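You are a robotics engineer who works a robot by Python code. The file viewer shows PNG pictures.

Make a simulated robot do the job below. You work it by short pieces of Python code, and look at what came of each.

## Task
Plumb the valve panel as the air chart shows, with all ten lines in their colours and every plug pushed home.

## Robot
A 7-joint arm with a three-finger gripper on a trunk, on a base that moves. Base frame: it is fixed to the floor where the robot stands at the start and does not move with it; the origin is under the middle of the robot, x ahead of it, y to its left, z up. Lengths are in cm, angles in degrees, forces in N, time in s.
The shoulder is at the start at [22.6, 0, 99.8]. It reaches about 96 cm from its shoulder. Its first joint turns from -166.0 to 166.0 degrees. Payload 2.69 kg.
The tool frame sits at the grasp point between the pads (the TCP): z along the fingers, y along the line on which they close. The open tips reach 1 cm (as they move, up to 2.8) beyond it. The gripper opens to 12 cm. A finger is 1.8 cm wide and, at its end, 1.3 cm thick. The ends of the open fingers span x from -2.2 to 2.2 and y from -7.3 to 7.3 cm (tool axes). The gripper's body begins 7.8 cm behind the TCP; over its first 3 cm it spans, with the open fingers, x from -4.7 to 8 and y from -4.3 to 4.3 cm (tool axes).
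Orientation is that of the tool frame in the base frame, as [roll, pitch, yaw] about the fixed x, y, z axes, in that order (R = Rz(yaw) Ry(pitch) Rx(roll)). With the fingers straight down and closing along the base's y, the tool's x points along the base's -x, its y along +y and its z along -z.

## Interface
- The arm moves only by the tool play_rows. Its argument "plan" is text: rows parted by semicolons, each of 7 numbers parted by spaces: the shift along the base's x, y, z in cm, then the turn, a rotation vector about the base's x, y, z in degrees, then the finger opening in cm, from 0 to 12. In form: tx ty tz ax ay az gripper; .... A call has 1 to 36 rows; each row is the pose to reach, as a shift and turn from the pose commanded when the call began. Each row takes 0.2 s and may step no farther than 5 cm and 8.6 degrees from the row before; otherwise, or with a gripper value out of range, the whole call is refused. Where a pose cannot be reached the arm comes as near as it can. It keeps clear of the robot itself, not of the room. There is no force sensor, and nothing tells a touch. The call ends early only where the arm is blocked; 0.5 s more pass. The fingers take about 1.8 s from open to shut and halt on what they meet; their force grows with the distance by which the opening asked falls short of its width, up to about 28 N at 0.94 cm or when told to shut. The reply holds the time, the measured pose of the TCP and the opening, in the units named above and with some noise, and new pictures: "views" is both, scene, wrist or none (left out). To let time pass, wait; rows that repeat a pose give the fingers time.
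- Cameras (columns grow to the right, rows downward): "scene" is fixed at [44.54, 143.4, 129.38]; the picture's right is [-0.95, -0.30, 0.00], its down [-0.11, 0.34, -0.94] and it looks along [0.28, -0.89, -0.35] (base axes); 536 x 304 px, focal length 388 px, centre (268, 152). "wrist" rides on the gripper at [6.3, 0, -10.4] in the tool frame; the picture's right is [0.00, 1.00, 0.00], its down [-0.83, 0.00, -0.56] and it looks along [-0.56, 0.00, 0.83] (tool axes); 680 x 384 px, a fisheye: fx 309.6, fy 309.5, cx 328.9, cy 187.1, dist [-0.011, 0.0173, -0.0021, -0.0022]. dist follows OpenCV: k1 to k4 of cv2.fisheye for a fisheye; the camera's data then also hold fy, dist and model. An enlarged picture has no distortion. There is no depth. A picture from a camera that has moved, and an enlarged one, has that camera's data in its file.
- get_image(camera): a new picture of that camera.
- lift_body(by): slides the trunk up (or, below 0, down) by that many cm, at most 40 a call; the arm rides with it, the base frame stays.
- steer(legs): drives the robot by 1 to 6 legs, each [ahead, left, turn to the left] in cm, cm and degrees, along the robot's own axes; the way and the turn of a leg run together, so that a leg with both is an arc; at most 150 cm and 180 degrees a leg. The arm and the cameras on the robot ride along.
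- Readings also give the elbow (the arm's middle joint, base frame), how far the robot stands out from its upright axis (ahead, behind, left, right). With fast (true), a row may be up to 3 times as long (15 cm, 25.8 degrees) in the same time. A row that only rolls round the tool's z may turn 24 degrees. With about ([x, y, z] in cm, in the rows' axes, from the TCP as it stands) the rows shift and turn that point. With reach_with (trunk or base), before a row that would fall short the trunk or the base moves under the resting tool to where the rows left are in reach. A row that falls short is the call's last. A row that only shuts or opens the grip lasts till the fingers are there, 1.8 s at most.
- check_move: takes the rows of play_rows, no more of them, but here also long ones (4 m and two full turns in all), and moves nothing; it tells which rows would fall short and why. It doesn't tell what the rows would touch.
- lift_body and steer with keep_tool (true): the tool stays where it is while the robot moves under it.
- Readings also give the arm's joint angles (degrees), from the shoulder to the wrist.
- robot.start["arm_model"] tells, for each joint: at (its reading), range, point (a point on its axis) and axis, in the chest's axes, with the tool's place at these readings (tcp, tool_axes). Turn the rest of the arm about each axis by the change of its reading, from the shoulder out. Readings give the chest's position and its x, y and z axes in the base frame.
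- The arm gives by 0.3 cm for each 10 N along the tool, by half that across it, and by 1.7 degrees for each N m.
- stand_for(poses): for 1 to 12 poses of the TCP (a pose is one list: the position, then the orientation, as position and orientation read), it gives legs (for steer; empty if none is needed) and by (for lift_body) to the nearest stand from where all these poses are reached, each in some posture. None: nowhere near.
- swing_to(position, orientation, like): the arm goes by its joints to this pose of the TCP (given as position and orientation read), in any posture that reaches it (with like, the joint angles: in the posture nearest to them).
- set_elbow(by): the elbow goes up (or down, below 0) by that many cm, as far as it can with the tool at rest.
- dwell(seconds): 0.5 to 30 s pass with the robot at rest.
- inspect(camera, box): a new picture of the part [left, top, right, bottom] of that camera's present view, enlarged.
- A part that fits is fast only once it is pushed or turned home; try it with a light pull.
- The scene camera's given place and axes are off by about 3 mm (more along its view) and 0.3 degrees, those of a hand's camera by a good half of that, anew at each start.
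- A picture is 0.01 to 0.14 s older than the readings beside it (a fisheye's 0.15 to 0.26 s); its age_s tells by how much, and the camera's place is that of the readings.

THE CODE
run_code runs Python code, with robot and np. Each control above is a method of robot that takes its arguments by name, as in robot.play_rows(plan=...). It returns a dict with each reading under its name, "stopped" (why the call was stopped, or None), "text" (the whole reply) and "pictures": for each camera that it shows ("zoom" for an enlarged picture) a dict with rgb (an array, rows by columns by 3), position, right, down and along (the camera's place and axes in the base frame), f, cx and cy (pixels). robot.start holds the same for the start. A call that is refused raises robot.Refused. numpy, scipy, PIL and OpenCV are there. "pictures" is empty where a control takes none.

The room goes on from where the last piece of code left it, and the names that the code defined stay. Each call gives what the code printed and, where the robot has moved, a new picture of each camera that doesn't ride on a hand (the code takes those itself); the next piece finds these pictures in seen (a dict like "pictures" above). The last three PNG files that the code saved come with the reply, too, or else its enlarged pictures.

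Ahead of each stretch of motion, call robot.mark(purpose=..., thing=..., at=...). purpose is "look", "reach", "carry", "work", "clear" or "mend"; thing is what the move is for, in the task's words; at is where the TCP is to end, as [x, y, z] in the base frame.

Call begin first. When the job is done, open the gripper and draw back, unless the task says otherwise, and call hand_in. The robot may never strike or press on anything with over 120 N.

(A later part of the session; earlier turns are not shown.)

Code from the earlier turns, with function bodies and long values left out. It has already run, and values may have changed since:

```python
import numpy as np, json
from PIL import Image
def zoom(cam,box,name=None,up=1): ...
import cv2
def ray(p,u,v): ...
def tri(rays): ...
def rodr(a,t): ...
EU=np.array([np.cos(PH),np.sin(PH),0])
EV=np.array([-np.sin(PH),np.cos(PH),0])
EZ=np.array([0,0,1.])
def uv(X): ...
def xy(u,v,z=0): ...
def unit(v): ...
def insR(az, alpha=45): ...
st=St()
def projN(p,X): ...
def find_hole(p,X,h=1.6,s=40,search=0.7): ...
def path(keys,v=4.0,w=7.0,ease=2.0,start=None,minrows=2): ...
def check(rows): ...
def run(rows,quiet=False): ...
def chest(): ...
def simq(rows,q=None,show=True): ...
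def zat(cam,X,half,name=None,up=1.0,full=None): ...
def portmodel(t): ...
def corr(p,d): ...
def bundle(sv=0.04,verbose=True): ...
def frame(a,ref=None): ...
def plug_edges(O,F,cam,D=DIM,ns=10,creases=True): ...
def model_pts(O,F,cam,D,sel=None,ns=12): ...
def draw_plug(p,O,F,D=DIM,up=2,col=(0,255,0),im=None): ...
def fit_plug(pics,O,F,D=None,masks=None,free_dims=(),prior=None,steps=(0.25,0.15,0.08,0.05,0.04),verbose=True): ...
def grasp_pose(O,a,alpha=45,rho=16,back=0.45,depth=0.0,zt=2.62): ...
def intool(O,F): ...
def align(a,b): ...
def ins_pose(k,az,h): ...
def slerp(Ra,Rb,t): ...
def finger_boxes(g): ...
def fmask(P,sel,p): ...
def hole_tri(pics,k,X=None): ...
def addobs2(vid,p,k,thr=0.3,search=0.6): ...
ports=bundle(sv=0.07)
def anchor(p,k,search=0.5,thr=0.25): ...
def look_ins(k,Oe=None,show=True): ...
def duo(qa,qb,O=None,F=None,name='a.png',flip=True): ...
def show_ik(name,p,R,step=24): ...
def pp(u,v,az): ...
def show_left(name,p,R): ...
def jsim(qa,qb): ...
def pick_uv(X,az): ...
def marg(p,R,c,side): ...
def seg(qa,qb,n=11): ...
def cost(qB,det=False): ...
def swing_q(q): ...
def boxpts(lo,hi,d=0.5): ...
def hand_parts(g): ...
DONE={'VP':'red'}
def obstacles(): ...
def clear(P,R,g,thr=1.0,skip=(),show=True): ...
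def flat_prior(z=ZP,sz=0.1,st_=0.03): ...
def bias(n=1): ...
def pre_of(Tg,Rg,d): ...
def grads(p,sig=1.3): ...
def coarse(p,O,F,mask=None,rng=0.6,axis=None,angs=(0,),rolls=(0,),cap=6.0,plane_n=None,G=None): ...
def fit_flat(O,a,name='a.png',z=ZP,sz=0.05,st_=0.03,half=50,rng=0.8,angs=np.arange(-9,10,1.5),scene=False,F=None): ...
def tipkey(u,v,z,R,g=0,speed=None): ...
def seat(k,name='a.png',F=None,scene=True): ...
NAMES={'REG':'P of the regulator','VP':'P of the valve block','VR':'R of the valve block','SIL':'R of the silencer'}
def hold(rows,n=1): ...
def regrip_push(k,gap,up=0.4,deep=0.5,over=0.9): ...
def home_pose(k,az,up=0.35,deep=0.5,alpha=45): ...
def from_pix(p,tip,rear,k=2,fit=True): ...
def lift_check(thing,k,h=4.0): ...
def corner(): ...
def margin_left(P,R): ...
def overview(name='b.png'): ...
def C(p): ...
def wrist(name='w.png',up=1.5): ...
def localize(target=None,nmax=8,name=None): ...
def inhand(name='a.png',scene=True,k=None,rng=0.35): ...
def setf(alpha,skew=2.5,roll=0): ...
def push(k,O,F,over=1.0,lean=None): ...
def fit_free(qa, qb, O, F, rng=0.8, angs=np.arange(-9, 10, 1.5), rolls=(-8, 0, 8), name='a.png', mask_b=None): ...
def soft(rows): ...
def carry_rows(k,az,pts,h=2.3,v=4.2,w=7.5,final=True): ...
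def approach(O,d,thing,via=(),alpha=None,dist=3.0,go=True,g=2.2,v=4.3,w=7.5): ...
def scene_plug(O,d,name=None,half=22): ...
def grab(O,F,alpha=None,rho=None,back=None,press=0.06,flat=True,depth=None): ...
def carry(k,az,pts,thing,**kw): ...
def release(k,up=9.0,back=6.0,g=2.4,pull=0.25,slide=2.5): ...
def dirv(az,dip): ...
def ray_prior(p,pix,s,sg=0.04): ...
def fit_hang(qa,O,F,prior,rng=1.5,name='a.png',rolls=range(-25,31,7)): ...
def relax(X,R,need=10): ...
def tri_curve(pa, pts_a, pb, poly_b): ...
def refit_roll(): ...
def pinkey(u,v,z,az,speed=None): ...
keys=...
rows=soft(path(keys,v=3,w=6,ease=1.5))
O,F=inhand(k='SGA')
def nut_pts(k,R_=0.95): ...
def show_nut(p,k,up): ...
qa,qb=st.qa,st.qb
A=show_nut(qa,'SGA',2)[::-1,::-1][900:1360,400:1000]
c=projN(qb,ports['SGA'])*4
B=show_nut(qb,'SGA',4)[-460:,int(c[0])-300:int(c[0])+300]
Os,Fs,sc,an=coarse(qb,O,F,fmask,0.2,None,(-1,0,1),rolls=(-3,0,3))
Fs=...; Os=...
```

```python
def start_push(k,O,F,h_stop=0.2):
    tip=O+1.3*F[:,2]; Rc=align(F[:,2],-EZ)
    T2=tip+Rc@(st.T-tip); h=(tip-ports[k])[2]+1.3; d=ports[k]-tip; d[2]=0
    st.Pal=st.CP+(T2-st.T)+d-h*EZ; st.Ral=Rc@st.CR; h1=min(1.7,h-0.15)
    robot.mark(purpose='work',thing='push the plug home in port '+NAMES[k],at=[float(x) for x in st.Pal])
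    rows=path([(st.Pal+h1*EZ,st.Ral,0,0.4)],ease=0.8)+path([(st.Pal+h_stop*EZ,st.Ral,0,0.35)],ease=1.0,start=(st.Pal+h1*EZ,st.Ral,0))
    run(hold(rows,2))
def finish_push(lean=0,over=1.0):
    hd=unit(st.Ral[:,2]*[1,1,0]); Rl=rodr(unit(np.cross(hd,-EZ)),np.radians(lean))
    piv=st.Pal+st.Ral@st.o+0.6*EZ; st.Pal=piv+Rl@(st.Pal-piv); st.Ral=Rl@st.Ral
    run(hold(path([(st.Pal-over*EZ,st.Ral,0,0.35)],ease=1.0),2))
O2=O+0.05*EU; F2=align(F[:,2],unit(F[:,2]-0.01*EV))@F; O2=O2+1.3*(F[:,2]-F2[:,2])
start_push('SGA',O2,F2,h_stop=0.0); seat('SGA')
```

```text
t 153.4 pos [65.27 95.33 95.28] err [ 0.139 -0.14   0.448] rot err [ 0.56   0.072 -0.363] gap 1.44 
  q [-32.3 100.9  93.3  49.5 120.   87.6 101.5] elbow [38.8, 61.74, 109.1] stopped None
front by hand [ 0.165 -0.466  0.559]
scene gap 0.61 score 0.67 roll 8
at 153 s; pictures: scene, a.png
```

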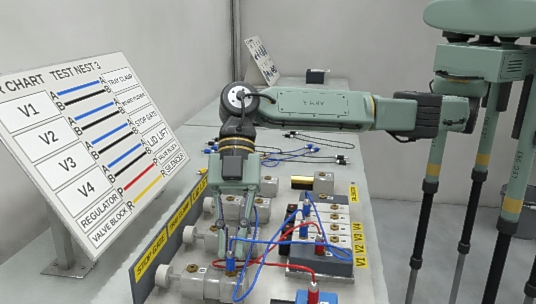

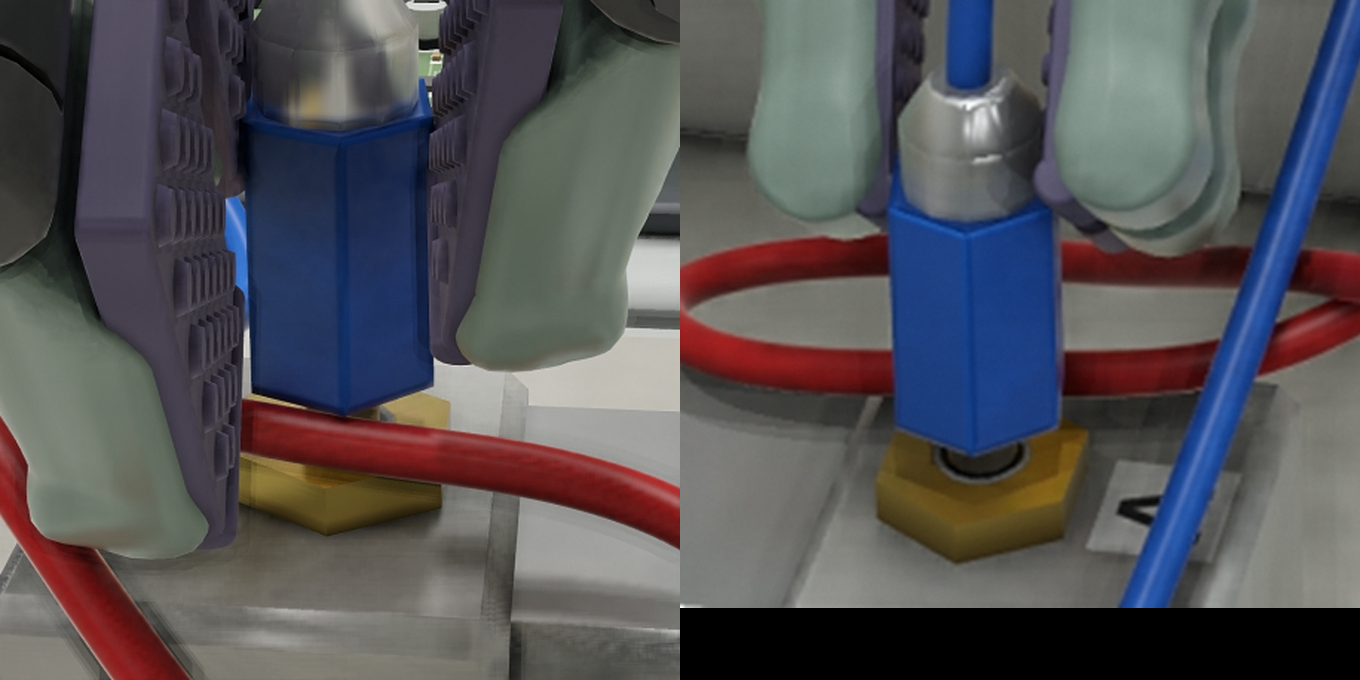

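```python
import inspect as _i
import types
fs=[(n,v) for n,v in list(globals().items()) if isinstance(v,types.FunctionType)]
print([n for n,v in fs])
Wf=wrist('w.png')
qa=C(zat('wrist',ports['SGA']+0.6*EZ,60,'a.png',1,Wf))
qb=C(zat('scene',ports['SGA']+0.6*EZ,40,'b.png'))
```

```text
['zoom', 'meta', 'ray', 'proj', 'tri', 'onz', 'ortho', 'grid', 'pose', 'ony', 'ontool', 'rodr', 'fk', 'uv', 'xy', 'Rz', 'Ry', 'Rx', 'unit', 'pickR', 'insR', 'wrap', 'ik_all', 'ik_best', 'chest_at', 'pose_pick', 'pose_ins', 'upd', 'projN', 'patch', 'find_hole', 'inview', 'tile', 'addobs', 'path', 'plan_txt', 'check', 'run', 'chest', 'simq', 'wrist', 'zat', 'least_squares', 'man', 'portmodel', 'corr', 'bundle', 'C', 'map_coordinates', 'gaussian_filter', 'frame', 'plug_edges', 'model_pts', 'draw_plug', 'fit_plug', 'grasp_pose', 'intool', 'align', 'ins_pose', 'slerp', 'finger_boxes', 'fmask', 'hole_tri', 'addobs2', 'anchor', 'look_ins', 'duo', 'show_ik', 'pp', 'show_left', 'jsim', 'pick_uv', 'marg', 'minimize', 'seg', 'cost', 'swing_q', 'boxpts', 'hand_parts', 'obstacles', 'clear', 'flat_prior', 'bias', 'pre_of', 'fit_flat', 'grads', 'coarse', 'grab', 'inhand', 'tipkey', 'push', 'seat', 'hold', 'regrip_push', 'release', 'home_pose', 'from_pix', 'approach', 'lift_check', 'corner', 'margin_left', 'relax', 'carry_rows', 'overview', 'localize', 'setf', 'fit_free', 'soft', 'scene_plug', 'carry', 'dirv', 'ray_prior', 'fit_hang', 'tri_curve', '_inhand', 'refit_roll', 'pinkey', 'nut_pts', 'show_nut', 'start_push', 'finish_push']
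at 153 s; pictures: w.png, a.png, b.png
```

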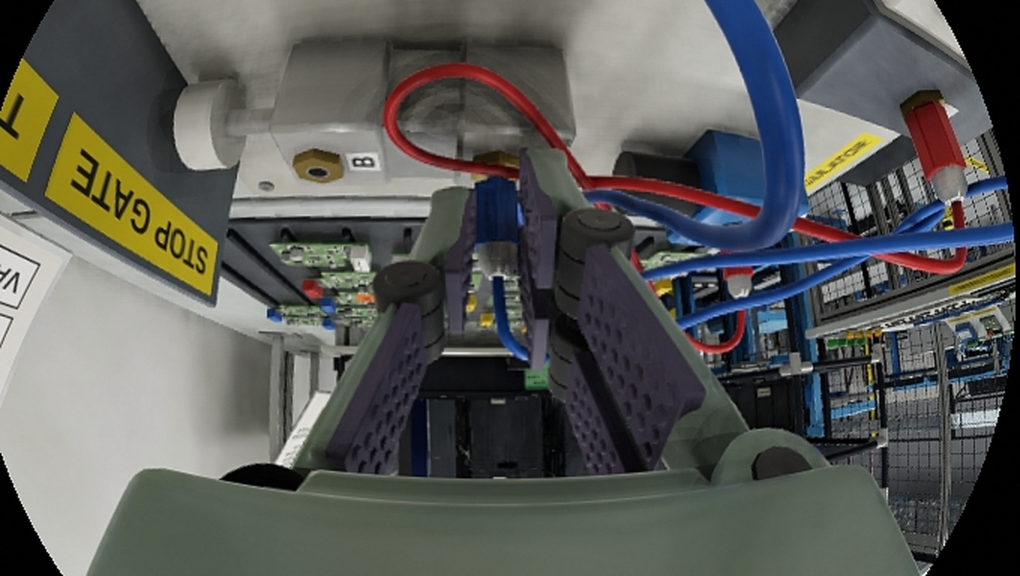

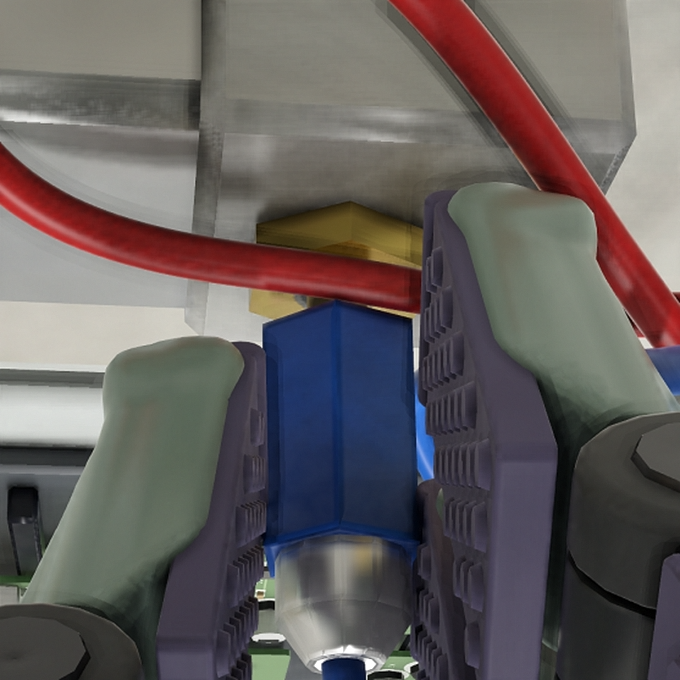

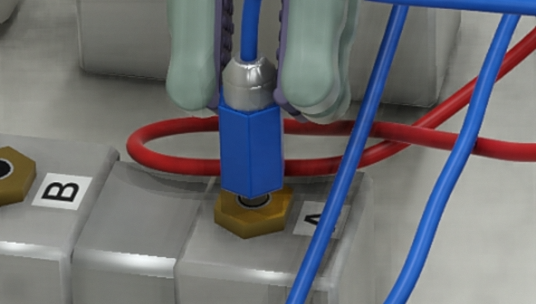

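```python
F=st.R@st.f; O=st.T+st.R@st.o
print(uv(O-ports['SGA']), [uv(F[:,i]) for i in range(3)])
```

```text
[ 0.165 -0.466  0.559] [array([ 0.354, -0.935, -0.016]), array([-0.935, -0.354, -0.01 ]), array([ 0.004,  0.018, -1.   ])]
at 153 s; pictures: none, as the robot has not moved
```

```python
localize('SGB')
Wf=wrist(None)
qa=C(zat('wrist',ports['SGA']+0.6*EZ,60,None,1,Wf)); qb=C(zat('scene',ports['SGA']+0.6*EZ,40))
Image.fromarray(qa['rgb']).save('a.png'); Image.fromarray(cv2.resize(qb['rgb'],None,fx=2,fy=2,interpolation=cv2.INTER_CUBIC)).save('b.png')
print(uv(ports['SGA']))
def redpts(q,cols,r0,r1):
    im=q['rgb'].astype(int); m=(im[...,0]-np.maximum(im[...,1],im[...,2]))>45; out=[]
    for c in cols:
        rr=np.where(m[r0:r1,c])[0]
        if len(rr): out.append((c,r0+(rr.min()+rr.max())/2,rr.max()-rr.min()))
    return out
pa=redpts(qa,[60,120,180,240,300,360,400],150,340); pb=redpts(qb,[150,170,190,210,295,310,330],150,185)
print(pa); print(pb)
tri_curve(qa,[p[:2] for p in pa],qb,[p[:2] for p in pb])
O=st.T+st.R@st.o; print(uv(O))
```

```text
localize {'SGA': np.float64(0.013), 'SGB': np.float64(0.002)} 
  shift uv [-0.228  0.274 -0.314] in cam [ 0.19  -0.227  0.372] turn [ 0.043  0.083 -2.177]
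[78.294 87.149 91.43 ]
[(60, np.float64(216.5), np.int64(47)), (120, np.float64(240.5), np.int64(43)), (180, np.float64(256.0), np.int64(40)), (240, np.float64(265.5), np.int64(41)), (300, np.float64(273.0), np.int64(40)), (360, np.float64(281.5), np.int64(41)), (400, np.float64(288.5), np.int64(41))]
[(150, np.float64(158.0), np.int64(16)), (170, np.float64(163.5), np.int64(15)), (190, np.float64(165.5), np.int64(15)), (210, np.float64(166.5), np.int64(15)), (295, np.float64(166.5), np.int64(13)), (310, np.float64(167.0), np.int64(14)), (330, np.float64(165.0), np.int64(12))]
   [80.897 85.976 91.262] 0.0
   [80.375 86.154 91.345] 0.0
   [79.845 86.222 91.412] 0.0
   [79.308 86.218 91.459] 0.0
   [78.786 86.192 91.502] 0.02
   [78.223 86.16  91.55 ] 0.01
   [77.871 86.158 91.59 ] 0.01
[78.33  86.963 91.663]
at 153 s; pictures: a.png, b.png
```

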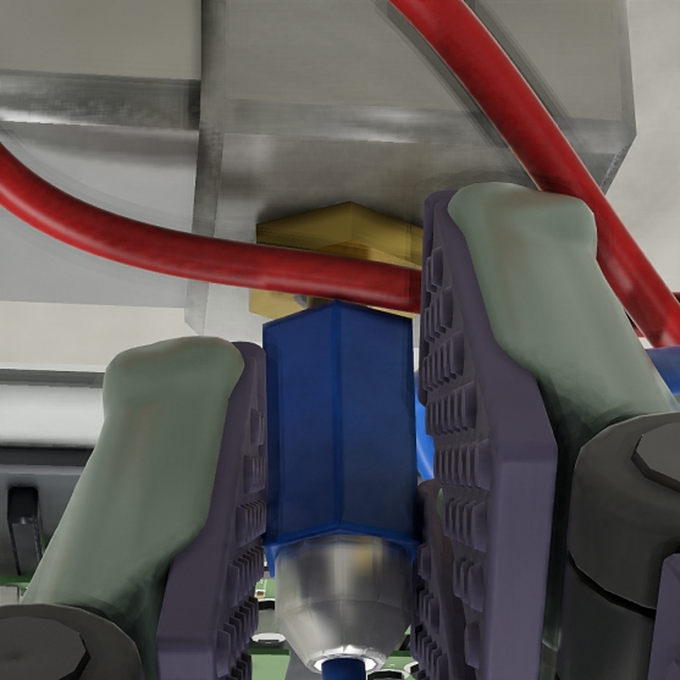

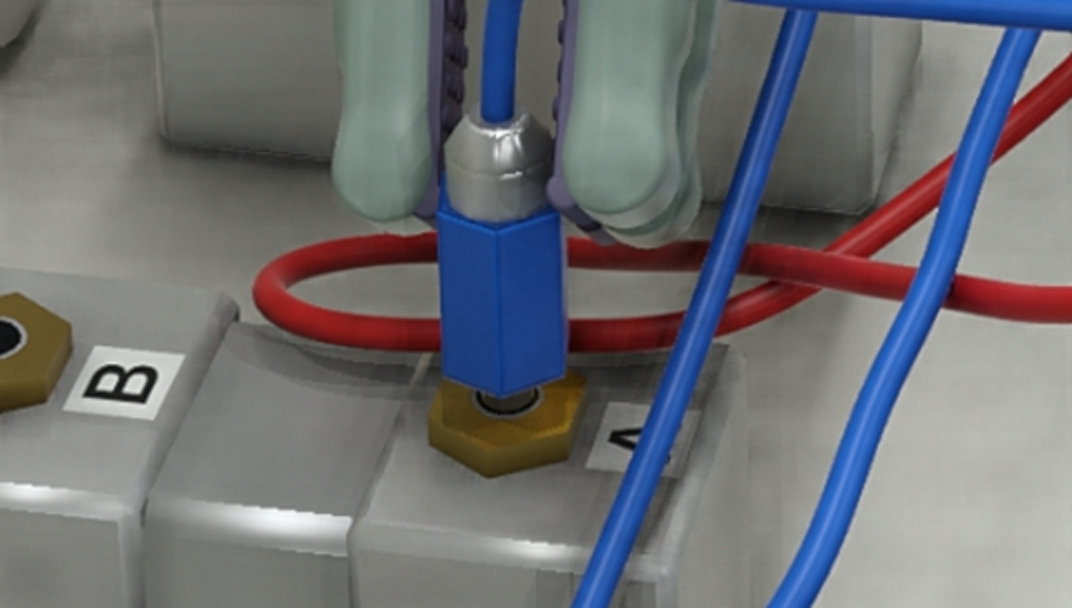

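```python
st.dvt=None; st.dvlog.pop()
Wf=wrist(None); q=C(Wf)
# shift the camera so that SGB lands on its known place
z=C(zat('wrist',ports['SGB'],32,None,1,Wf)); u_,Y,s,v=find_hole(z,ports['SGB'],search=0.8); o,dd=ray(z,*u_); e=(ports['SGB']-o)-((ports['SGB']-o)@dd)*dd; print('shift',uv(e),s)
qa=C(zat('wrist',ports['SGA']+0.6*EZ-1.0*EU,130,None,1,Wf)); qa['position']=qa['position']+e
qb=C(zat('scene',ports['SGA']+0.6*EZ-3*EU,60))
Image.fromarray(qa['rgb']).save('a.png'); Image.fromarray(cv2.resize(qb['rgb'],None,fx=2,fy=2,interpolation=cv2.INTER_CUBIC)).save('b.png')
def redruns(q,cols):
    im=q['rgb'].astype(float); m=(im[...,0]-np.maximum(im[...,1],im[...,2])); out=[]
    for c in cols:
        b=np.r_[0,m[:,c]>30,0].astype(int); d=np.diff(b); 
        for a0,a1 in zip(np.where(d==1)[0],np.where(d==-1)[0]):
            if a1-a0>4: out.append((c,(a0+a1-1)/2,int(a1-a0)))
    return out
RA=redruns(qa,range(100,680,20)); RB=redruns(qb,range(0,536,2)); rb=[ray(qb,c,r) for c,r,w in RB]
for c,r,w in RA:
    ra=ray(qa,c,r); T=[tri([ra,x]) for x in rb]; cand=[]
    for (X,e2),b in zip(T,RB):
        if e2[0]<0.03 and all(np.linalg.norm(X-Y)>0.5 for Y,_ in cand): cand.append((X,b))
    print(c,r,w,[(np.round(uv(X),2).tolist(),b[:2],round(0.4*qa['f']/((X-qa['position'])@qa['along']),1)) for X,b in cand])
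```

```text
shift [-0.2    0.085  0.042] 0.5301966071128845
100 530.0 11 []
120 254.5 68 [([81.8, 84.7, 90.67], (96, np.float64(135.5)), np.float64(19.5))]
140 215.0 33 [([81.4, 84.34, 89.98], (110, np.float64(146.5)), np.float64(19.6)), ([81.33, 83.68, 90.51], (116, np.float64(123.5)), np.float64(20.9))]
140 299.5 28 [([81.43, 85.41, 91.24], (100, np.float64(135.5)), np.float64(18.7))]
160 199.5 28 [([81.01, 84.11, 89.77], (122, np.float64(148.5)), np.float64(19.8)), ([80.92, 83.34, 90.41], (130, np.float64(121.5)), np.float64(21.3))]
160 316.5 22 [([81.04, 85.98, 91.28], (106, np.float64(145.5)), np.float64(17.9)), ([80.99, 85.31, 91.69], (112, np.float64(124.5)), np.float64(18.9))]
180 190.5 26 [([80.6, 83.96, 89.64], (134, np.float64(150.0)), np.float64(19.9)), ([80.57, 83.17, 90.33], (140, np.float64(121.5)), np.float64(21.5))]
180 327.0 19 [([80.6, 86.19, 91.4], (116, np.float64(147.5)), np.float64(17.7)), ([80.58, 85.39, 91.87], (122, np.float64(122.5)), np.float64(18.8))]
200 185.5 24 [([80.2, 83.83, 89.6], (146, np.float64(150.0)), np.float64(20.0))]
200 333.5 18 [([80.14, 86.31, 91.47], (128, np.float64(149.5)), np.float64(17.5)), ([80.14, 85.41, 91.99], (134, np.float64(121.5)), np.float64(18.7))]
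220 184.5 24 []
220 337.5 18 [([79.69, 86.35, 91.53], (140, np.float64(150.0)), np.float64(17.4)), ([79.71, 85.39, 92.07], (146, np.float64(120.5)), np.float64(18.7))]
240 187.0 25 []
240 341.0 17 []
260 194.0 27 []
260 343.5 18 []
280 205.0 29 []
280 345.5 16 []
300 221.0 31 [([78.15, 84.12, 90.04], (198, np.float64(150.5)), np.float64(19.4)), ([78.27, 83.34, 90.68], (200, np.float64(122.5)), np.float64(20.9))]
300 349.5 18 [([77.98, 85.4, 92.27], (194, np.float64(121.0)), np.float64(18.5))]
320 240.5 32 [([77.83, 83.62, 90.87], (210, np.float64(124.0)), np.float64(20.4)), ([77.67, 84.37, 90.29], (210, np.float64(150.5)), np.float64(19.1))]
340 265.0 33 [([77.36, 83.99, 91.13], (220, np.float64(125.5)), np.float64(19.9)), ([77.2, 84.7, 90.61], (220, np.float64(150.0)), np.float64(18.7))]
360 291.5 32 [([76.9, 84.32, 91.49], (230, np.float64(124.0)), np.float64(19.5))]
380 311.0 15 [([76.18, 85.35, 91.26], (244, np.float64(149.0)), np.float64(18.0))]
400 351.5 36 [([75.81, 85.29, 92.28], (254, np.float64(125.0)), np.float64(18.3)), ([75.65, 85.78, 92.0], (256, np.float64(140.5)), np.float64(17.6))]
420 361.5 20 [([75.25, 85.61, 92.32], (268, np.float64(131.0)), np.float64(17.9))]
440 360.5 18 [([74.86, 85.44, 92.37], (280, np.float64(128.0)), np.float64(18.0))]
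440 397.0 9 [([74.65, 86.12, 92.93], (282, np.float64(127.0)), np.float64(17.4))]
460 360.5 20 [([74.47, 85.26, 92.45], (292, np.float64(124.0)), np.float64(18.2))]
480 361.5 20 [([74.23, 84.86, 92.67], (300, np.float64(113.0)), np.float64(18.8)), ([73.93, 85.45, 92.35], (306, np.float64(131.5)), np.float64(17.9))]
480 470.0 25 [([73.55, 86.82, 94.44], (310, np.float64(105.5)), np.float64(17.0)), ([72.98, 87.97, 94.05], (322, np.float64(137.5)), np.float64(15.7))]
500 362.5 20 [([73.93, 84.59, 92.82], (310, np.float64(105.5)), np.float64(19.1)), ([73.36, 85.6, 92.27], (322, np.float64(137.5)), np.float64(17.6))]
520 365.0 21 [([73.66, 84.22, 93.06], (320, np.float64(94.0)), np.float64(19.7)), ([72.91, 85.6, 92.31], (334, np.float64(138.0)), np.float64(17.6))]
520 529.0 5 [([72.46, 87.32, 95.74], (340, np.float64(84.5)), np.float64(16.7)), ([71.35, 89.43, 95.23], (364, np.float64(140.0)), np.float64(14.5))]
540 367.5 22 [([72.41, 85.65, 92.32], (348, np.float64(140.0)), np.float64(17.4))]
560 370.5 22 [([73.0, 83.91, 93.31], (340, np.float64(84.5)), np.float64(20.1)), ([71.93, 85.65, 92.38], (362, np.float64(140.0)), np.float64(17.4))]
580 374.0 23 [([72.79, 83.67, 93.49], (346, np.float64(77.5)), np.float64(20.5)), ([71.43, 85.68, 92.43], (376, np.float64(141.0)), np.float64(17.3))]
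580 599.0 13 [([68.54, 91.6, 96.88], (446, np.float64(148.0)), np.float64(13.1)), ([65.63, 96.32, 96.3], (534, np.float64(282.0)), np.float64(10.5))]
600 377.5 22 [([72.54, 83.45, 93.66], (354, np.float64(70.5)), np.float64(20.9)), ([70.87, 85.77, 92.45], (392, np.float64(143.5)), np.float64(17.1))]
600 607.5 14 [([70.94, 86.94, 97.66], (388, np.float64(32.5)), np.float64(17.4)), ([67.73, 91.91, 97.1], (472, np.float64(151.0)), np.float64(12.9))]
620 381.5 22 [([72.3, 83.23, 93.85], (362, np.float64(63.0)), np.float64(21.3)), ([70.36, 85.82, 92.5], (406, np.float64(145.0)), np.float64(17.0))]
620 609.5 14 [([70.7, 86.62, 97.73], (396, np.float64(26.5)), np.float64(17.8)), ([66.95, 92.09, 97.15], (498, np.float64(156.0)), np.float64(12.7))]
640 385.5 22 [([72.05, 83.04, 94.01], (370, np.float64(56.5)), np.float64(21.6)), ([69.81, 85.89, 92.55], (422, np.float64(146.5)), np.float64(16.9))]
640 492.0 17 [([68.41, 88.34, 94.43], (458, np.float64(149.0)), np.float64(15.0))]
640 606.0 15 [([70.52, 86.14, 97.72], (404, np.float64(18.5)), np.float64(18.4)), ([66.16, 92.23, 97.02], (524, np.float64(165.5)), np.float64(12.6))]
660 389.0 23 [([71.76, 82.92, 94.12], (378, np.float64(53.0)), np.float64(21.8)), ([69.27, 85.92, 92.61], (438, np.float64(147.0)), np.float64(16.8))]
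660 489.0 13 [([71.29, 83.97, 95.71], (388, np.float64(32.5)), np.float64(20.7)), ([67.89, 88.27, 94.36], (474, np.float64(151.5)), np.float64(14.9))]
660 575.5 50 [([70.6, 85.28, 97.18], (404, np.float64(18.5)), np.float64(19.3)), ([66.0, 91.31, 96.19], (530, np.float64(169.5)), np.float64(13.0))]
at 153 s; pictures: a.png, b.png
```

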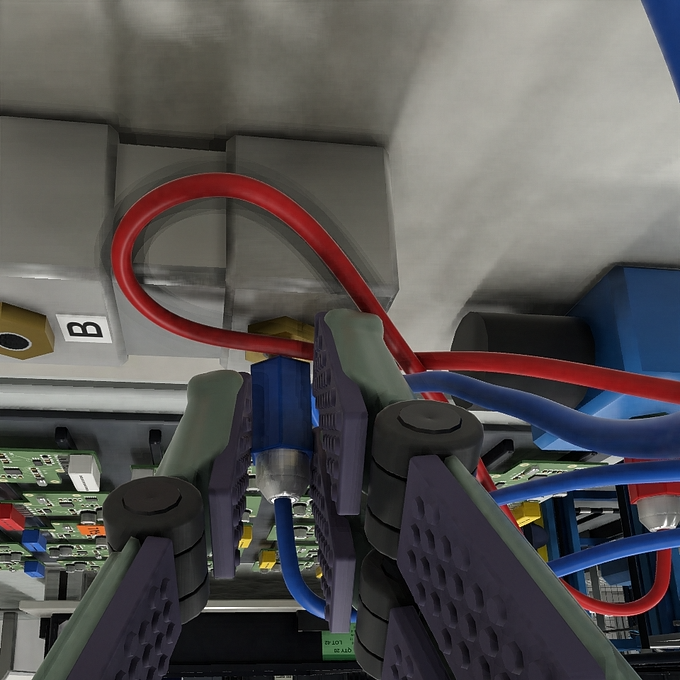

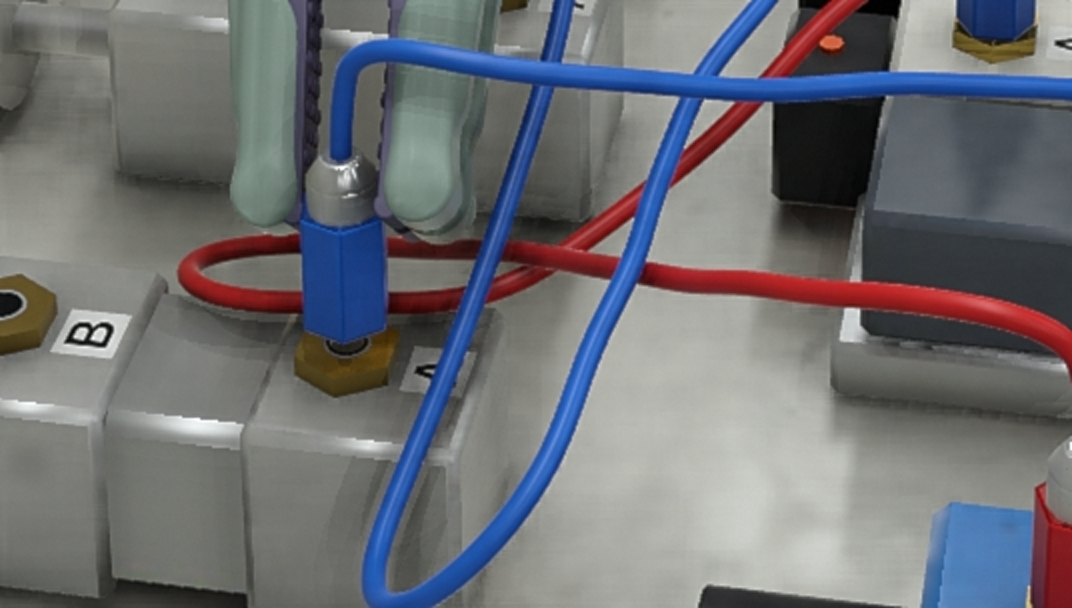

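```python
c=corner()
robot.mark(purpose='work',thing='push the plug home in port '+NAMES['SGA'],at=[float(x) for x in st.Pal])
finish_push(lean=float(np.clip((c-0.28)/0.035,0,3)))
seat('SGA'); print(st.gap)
```

```text
leading fingertip below the hex face by 0.2
t 154.7 pos [65.28 95.41 94.82] err [ 0.149 -0.06   0.988] rot err [ 1.1   -0.021 -0.36 ] gap 1.4 
  q [-32.5 100.5  93.6  50.2 120.5  87.1 100.7] elbow [38.58, 62.33, 109.1] stopped None
front by hand [-0.056 -0.179  0.05 ]
scene gap 0.19 score 0.67 roll 8
1.4
at 155 s; pictures: scene, a.png
```

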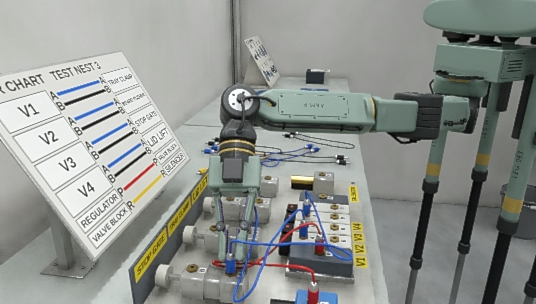

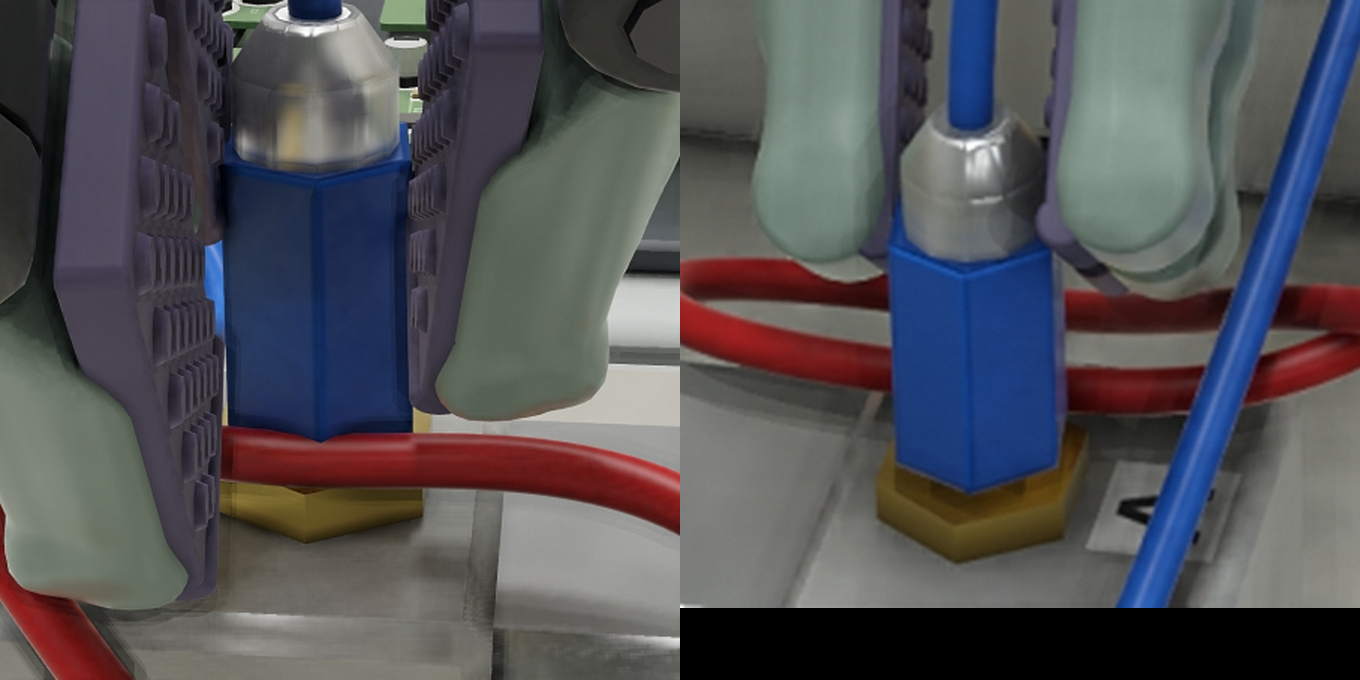

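```python
robot.mark(purpose='mend',thing='lift the plug off the red tube at port '+NAMES['SGA'],at=[float(x) for x in st.Pal+0.9*EZ])
run(hold(path([(st.Pal+0.9*EZ,st.Ral,0,0.5)],ease=1.0),2))
O,F=inhand(k=None); corner(); print(uv(O-ports['SGA']))
```

```text
t 156.2 pos [65.17 95.5  95.79] err [0.039 0.03  0.058] rot err [-0.021 -0.077 -0.362] gap 1.4 
  q [-32.  101.4  93.1  48.4 119.3  87.7 102.5] elbow [39.03, 62.13, 109.71] stopped None
wrist score 0.48 (np.float64(0.0), 5)
in tool: front [0.383 0.13  4.007] alpha 40.6 skew -1.2 roll 40.2
scene score 0.45 slide 0.49 tip 3.0 weight 68.0
fit O [64.258 98.295 92.451] axis [ 0.007 -0.016 -1.   ] q [(22, 88, 0.008), (25, 88, 0.005)] {}
in tool: front [0.129 0.122 4.503] alpha 41.5 skew -1.0 roll 44.0
leading fingertip below the hex face by 0.12
[-0.152  0.514  1.021]
at 156 s; pictures: scene, a.png
```

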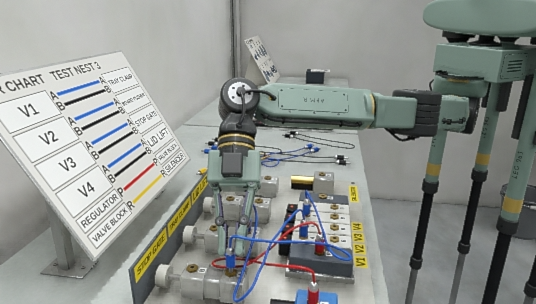

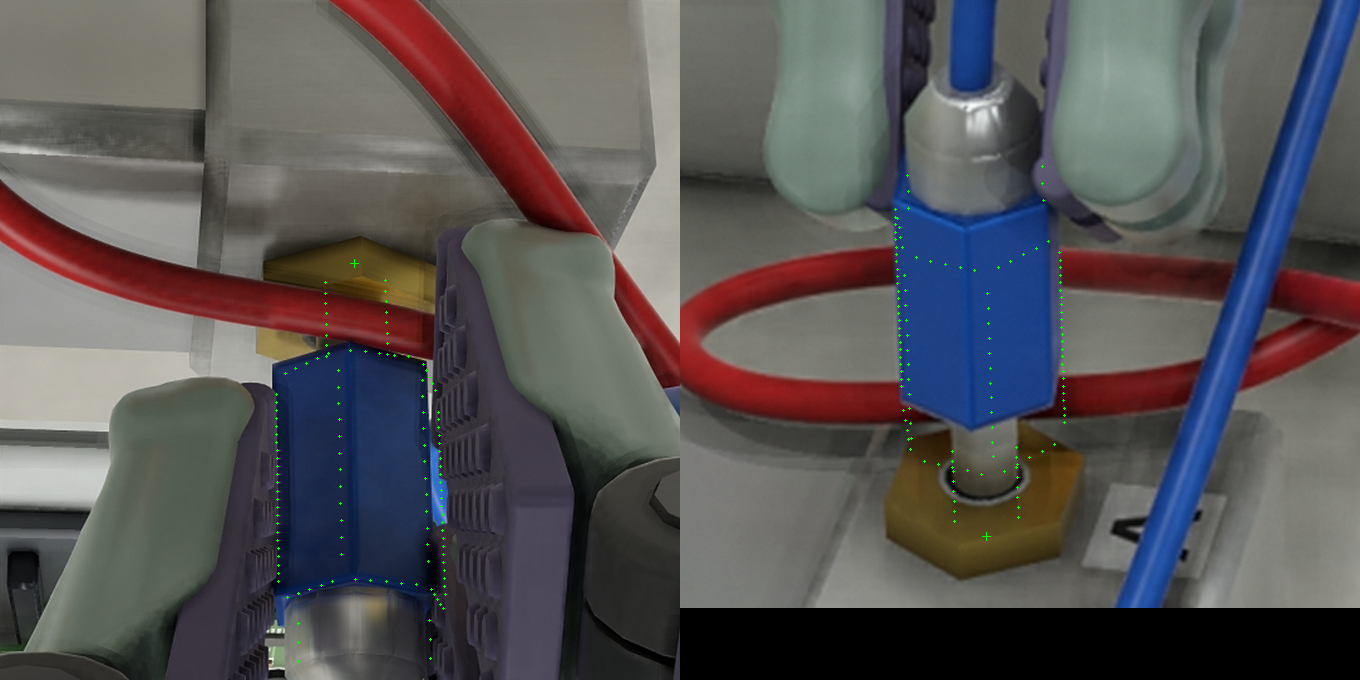

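```python
st.o=np.array([0.383,0.13,4.007]); al=np.radians(40.6); 
Fz=st.f.copy(); a_new=unit(np.array([np.sin(al),np.sin(np.radians(-1.2)),np.cos(al)])); st.f=align(Fz[:,2],a_new)@Fz
P0,R0_=st.CP.copy(),st.CR.copy(); tip0=np.array([78.3,87.15,91.25])
def rel(u,v,z,sp): d=np.array([u,v,z])-tip0; return (P0+d[0]*EU+d[1]*EV+d[2]*EZ,R0_,0,sp)
k1=[rel(78.3,87.15,91.85,0.6),rel(79.9,87.3,91.8,1.2),rel(80.2,87.1,91.2,0.7),rel(80.2,84.5,91.2,1.2),rel(80.2,83.5,90.3,1.2),rel(80.2,82.6,89.9,1.0)]
k2=[rel(80.2,83.2,92.0,1.3),rel(79.6,85.2,92.7,1.8),rel(78.3,87.15,92.4,1.3)]
r1=path(k1,ease=1.0); r2=soft(path(k2,ease=1.5,start=k1[-1][:3]))
rows=r1+r2; print(len(rows)); check(rows)
bad={}
for p,R,g_ in rows: 
    for kk,vv in clear(p,R,1.45,thr=0.7,show=False).items(): bad[kk]=min(vv,bad.get(kk,9))
print(bad)
```

```text
19
19 rows: every row is in reach
{'knuckle/plugTCA': 0.46}
at 156 s; pictures: scene
```

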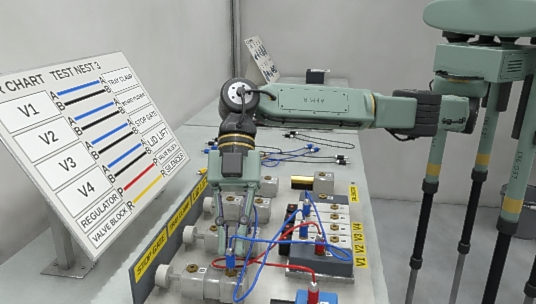

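```python
k1[-1]=rel(80.3,82.8,90.1,1.0); r1=path(k1,ease=1.0)
robot.mark(purpose='mend',thing='sweep the red tube away from port '+NAMES['SGA'],at=[float(x) for x in k1[-1][0]])
run(hold(r1,1))
Wf=wrist('w.png'); qb=C(zat('scene',xy(78,84,91),55,'b.png',2))
```

```text
t 158.4 pos [67.7  91.52 94.57] err [-0.055  0.055 -0.012] rot err [ 0.019  0.169 -0.268] gap 1.4 
  q [-31.1 101.2  93.8  54.7 119.1  91.   96.1] elbow [39.25, 61.65, 109.63] stopped None
at 158 s; pictures: scene, w.png, b.png
```

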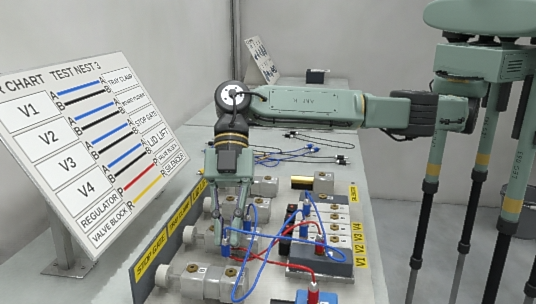

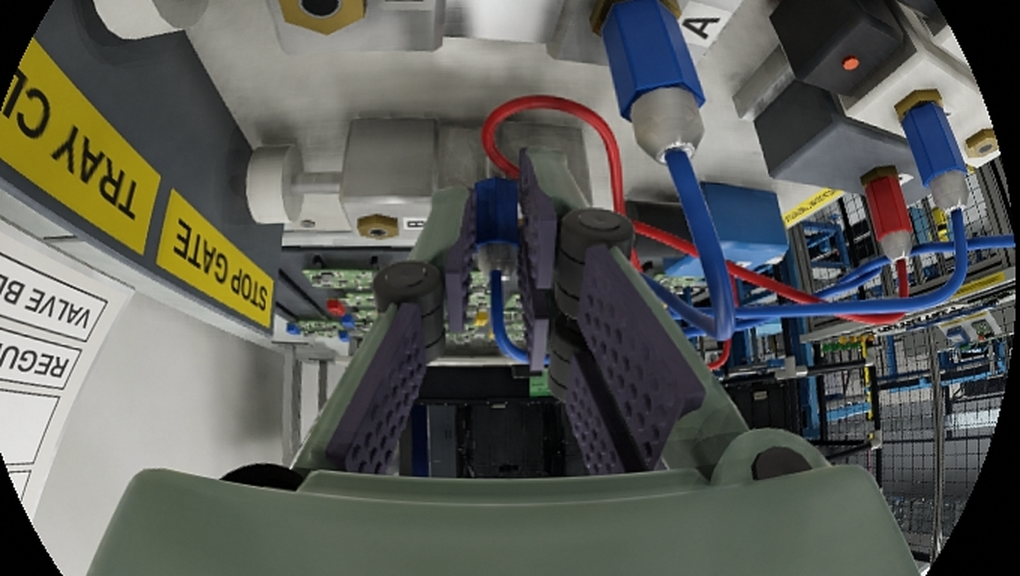

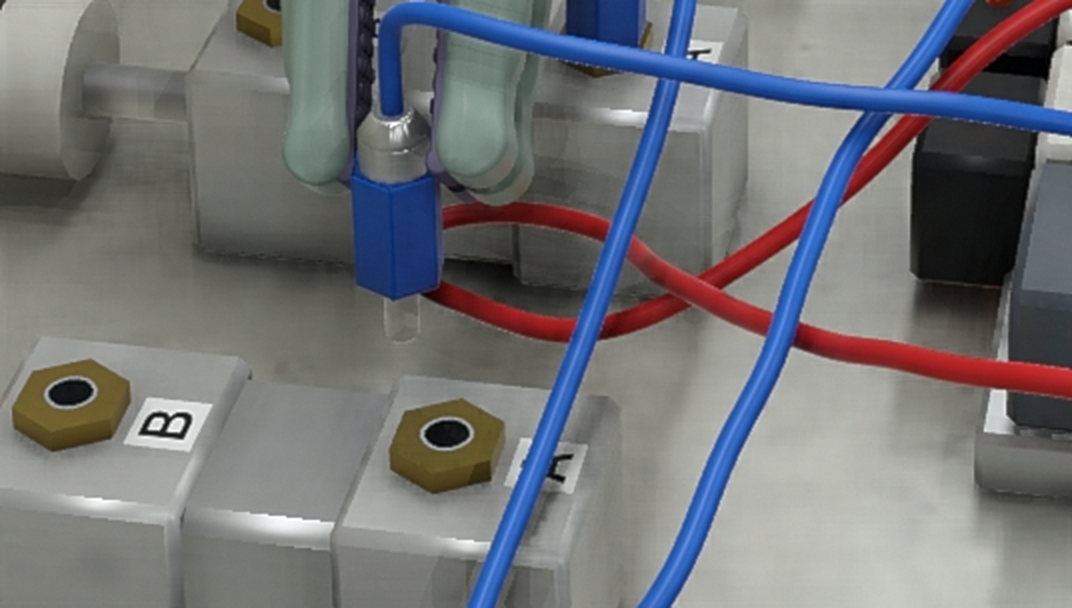

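```python
k2=[rel(80.4,83.4,92.0,1.3),rel(79.7,85.3,92.7,1.8),rel(78.3,87.15,92.45,1.3)]
robot.mark(purpose='carry',thing='blue line plug to port '+NAMES['SGA'],at=[float(x) for x in k2[-1][0]])
run(soft(path(k2,ease=1.5)))
O,F=inhand(k='SGA'); corner(); qb=C(zat('scene',xy(78,85,91),55,'b.png',2))
```

```text
t 160.5 pos [65.17 95.48 96.84] err [ 0.039  0.01  -0.092] rot err [ 0.     0.243 -0.203] gap 1.4 
  q [-31.2 102.5  93.7  47.  118.1  88.  103.4] elbow [39.23, 61.99, 110.51] stopped None
localize {'SGA': np.float64(0.001), 'SGB': np.float64(0.013)} 
  shift uv [0.079 0.094 0.052] in cam [-0.089  0.075  0.066] turn [-0.014  0.012 -0.116]
wrist score 0.51 (np.float64(-3.0), 5)
in tool: front [0.396 0.056 3.982] alpha 41.1 skew -2.6 roll 32.0
wrist only: tip-hole [-0.035 -0.05   0.868]
scene score 0.47 slide 0.47 tip 3.0 weight 62.0
fit O [64.316 98.144 93.382] axis [ 0.028 -0.052 -0.998] q [(38, 72, 0.005), (27, 88, 0.008)] {}
in tool: front [0.234 0.05  4.403] alpha 43.7 skew -1.8 roll 30.6
tip-hole [-0.09   0.284  0.654] tilt [ 1.154 -3.176]
leading fingertip below the hex face by 0.21
at 161 s; pictures: scene, a.png, b.png
```

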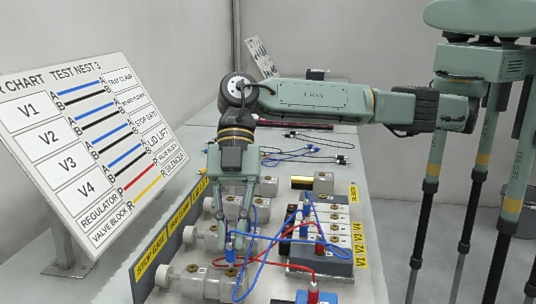

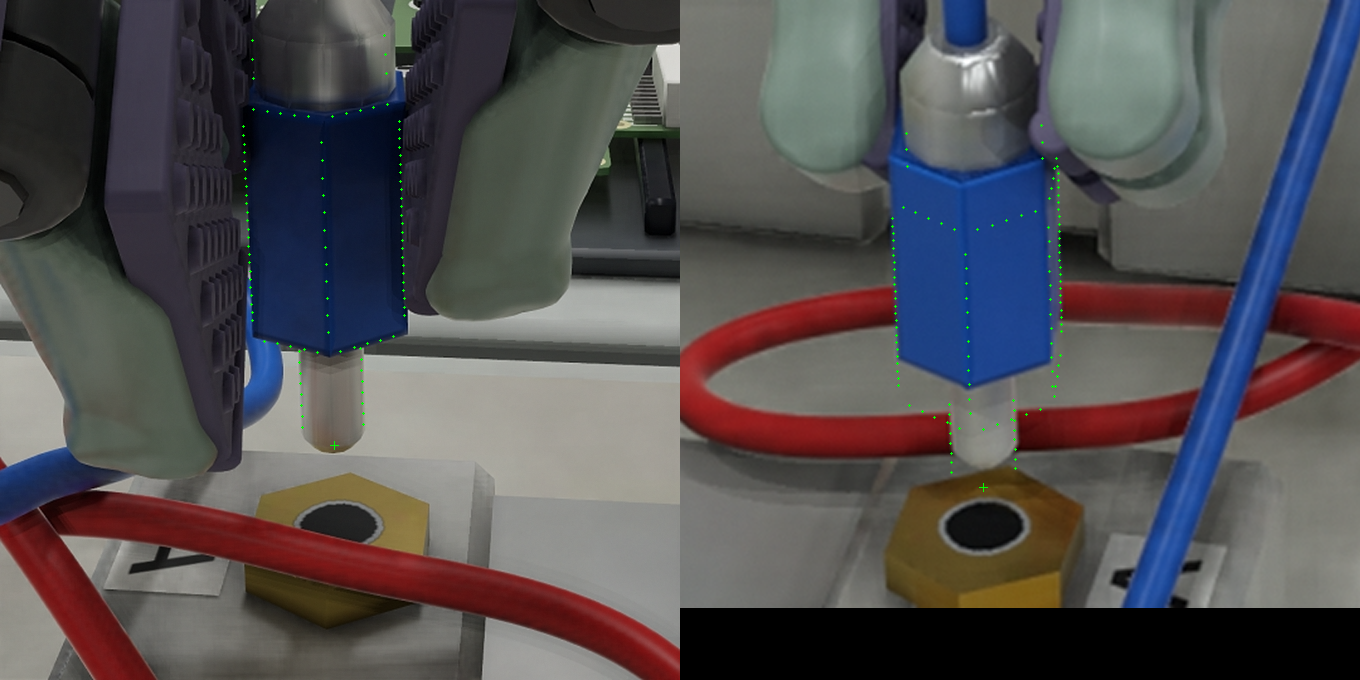

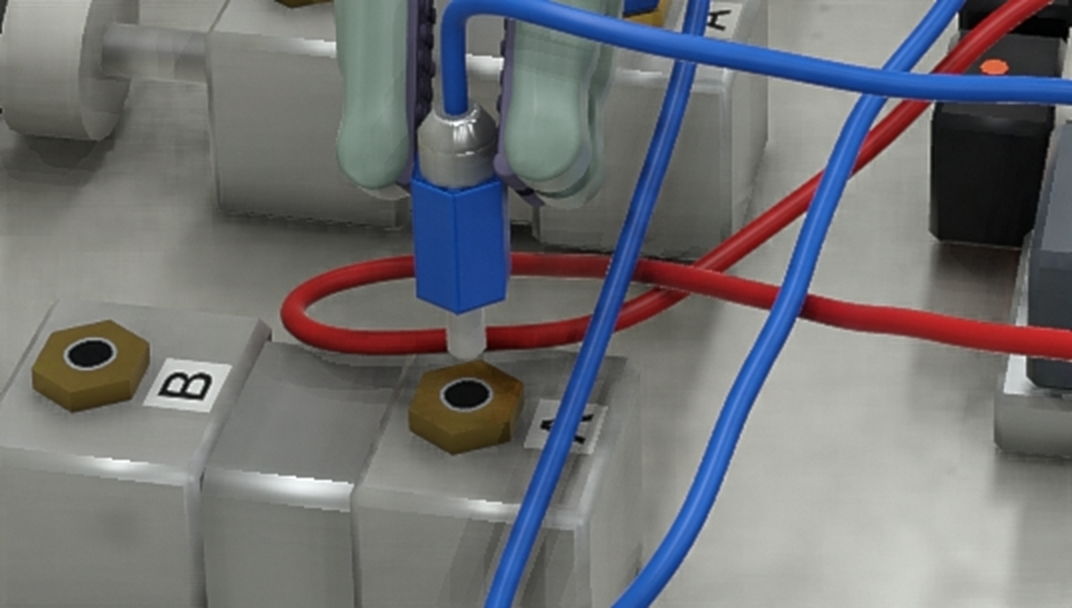

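```python
d=unit(O-st.qa['position']); pr=lambda O2,F2,F0=F.copy():(F2[:,2]-F0[:,2])/0.04
O2,F2,_=fit_plug([st.qa,st.qb],O-0.45*d,F,masks=[fmask,fmask],steps=(0.06,0.05,0.04),prior=pr)
duo(st.qa,st.qb,O2,F2,'a.png'); print('tip-hole',uv(O2+1.3*F2[:,2]-ports['SGA']),'tilt',np.degrees(uv(F2[:,2])[:2])); intool(O2,F2)
```

```text
fit O [64.424 97.818 93.579] axis [ 0.01  -0.027 -1.   ] q [(49, 88, 0.006), (26, 88, 0.005)] {}
tip-hole [-0.05  -0.019  0.85 ] tilt [ 0.348 -1.61 ]
in tool: front [0.367 0.035 4.03 ] alpha 42.0 skew -1.2 roll 27.6
at 161 s; pictures: a.png
```

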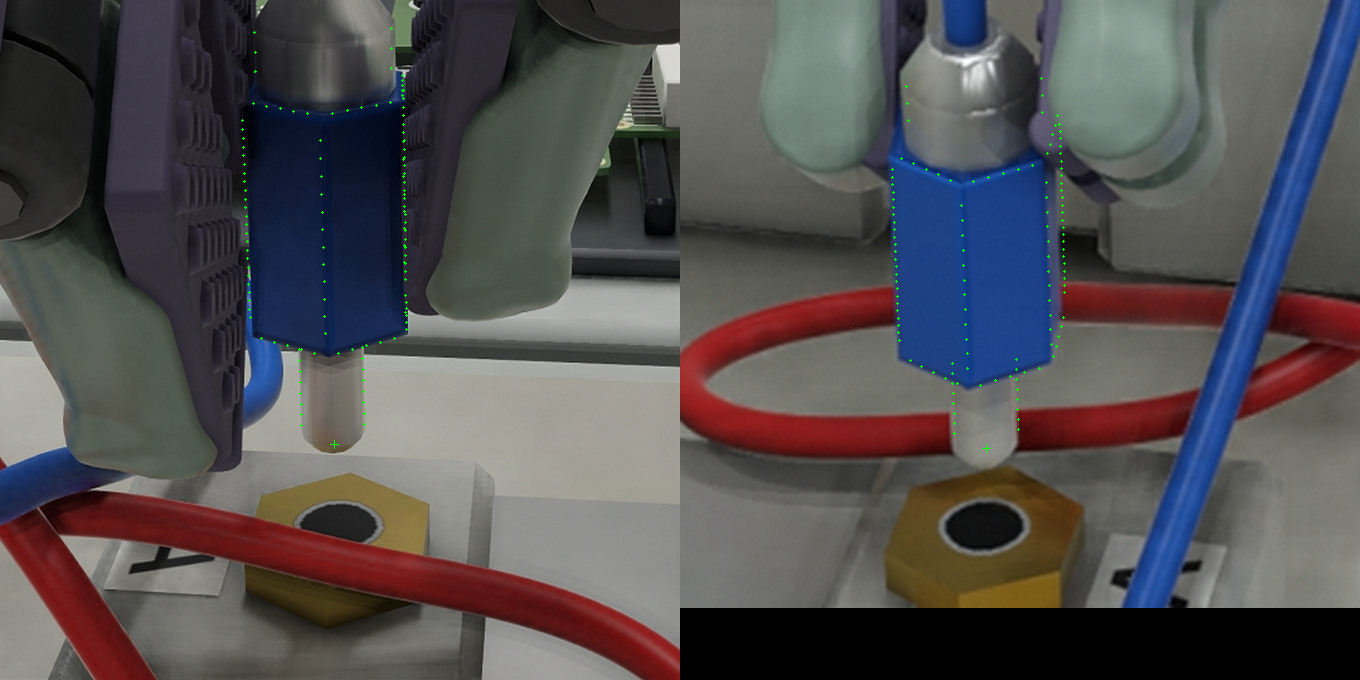

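```python
st.o,st.f=intool(O2,F2); push('SGA',O2,F2); seat('SGA'); print(st.gap)
```

```text
in tool: front [0.367 0.035 4.03 ] alpha 42.0 skew -1.2 roll 27.6
leading fingertip below the hex face by 0.34
t 163.4 pos [65.22 95.43 94.68] err [ 0.018 -0.015  0.898] rot err [ 1.21   0.28  -0.231] gap 1.4 
  q [-32.1 100.9  95.1  49.7 119.6  86.8 100.4] elbow [38.72, 61.87, 109.51] stopped None
front by hand [ 0.063 -0.2   -0.034]
scene gap -0.03 score 0.7 roll -4
1.4
at 163 s; pictures: scene, a.png
```

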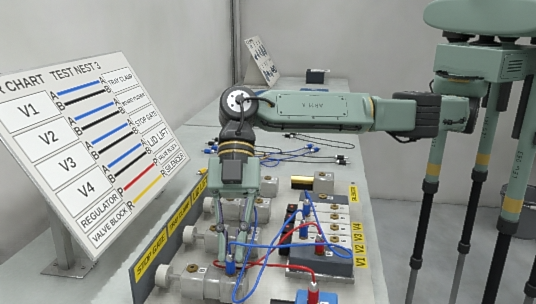

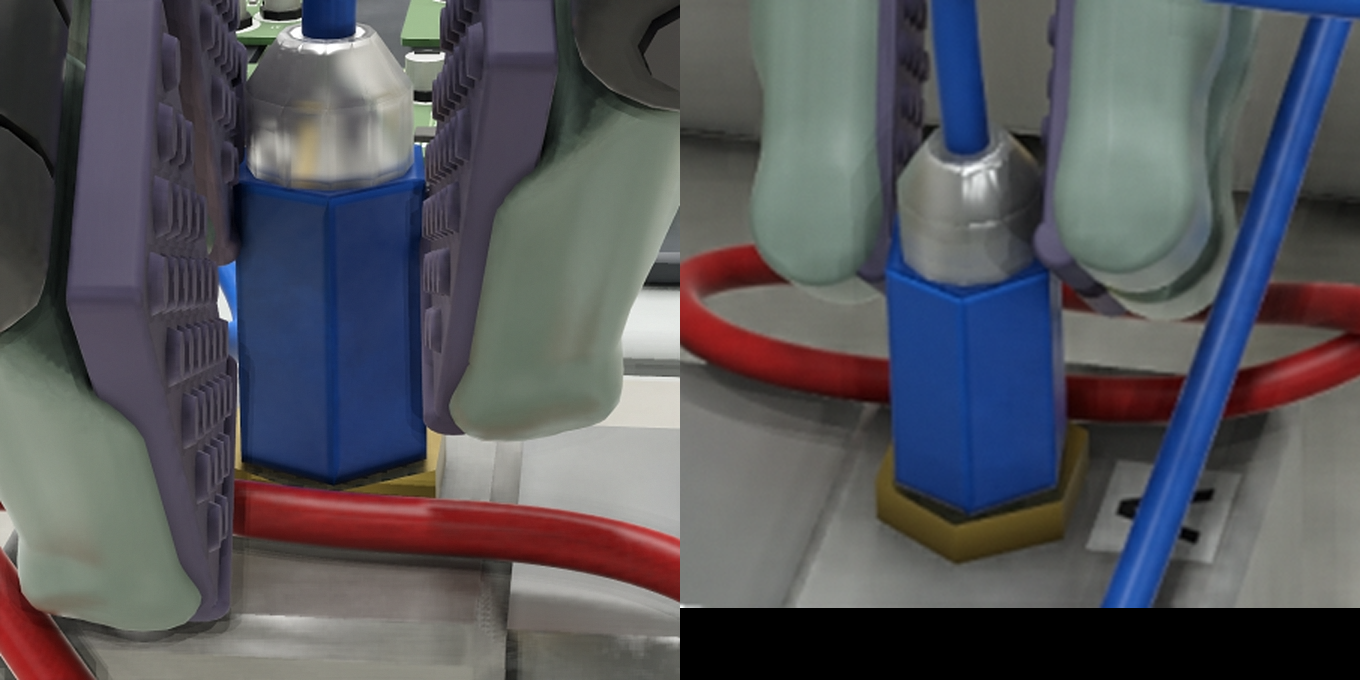

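```python
rows=release('SGA',up=10,back=5); run(rows); DONE['SGA']='blue'
overview('b.png'); wrist('w.png'); zoom('scene',[230,120,370,200],'a.png',2);
```

```text
t 166.4 pos [ 66.57  90.74 104.88] err [-0.088  0.078 -0.152] rot err [-0.068  0.032 -0.266] gap 2.41 
  q [-30.1 109.1  90.   50.2 115.6  96.5 103.1] elbow [39.47, 60.32, 114.38] stopped None
at 166 s; pictures: scene, b.png, w.png, a.png
```

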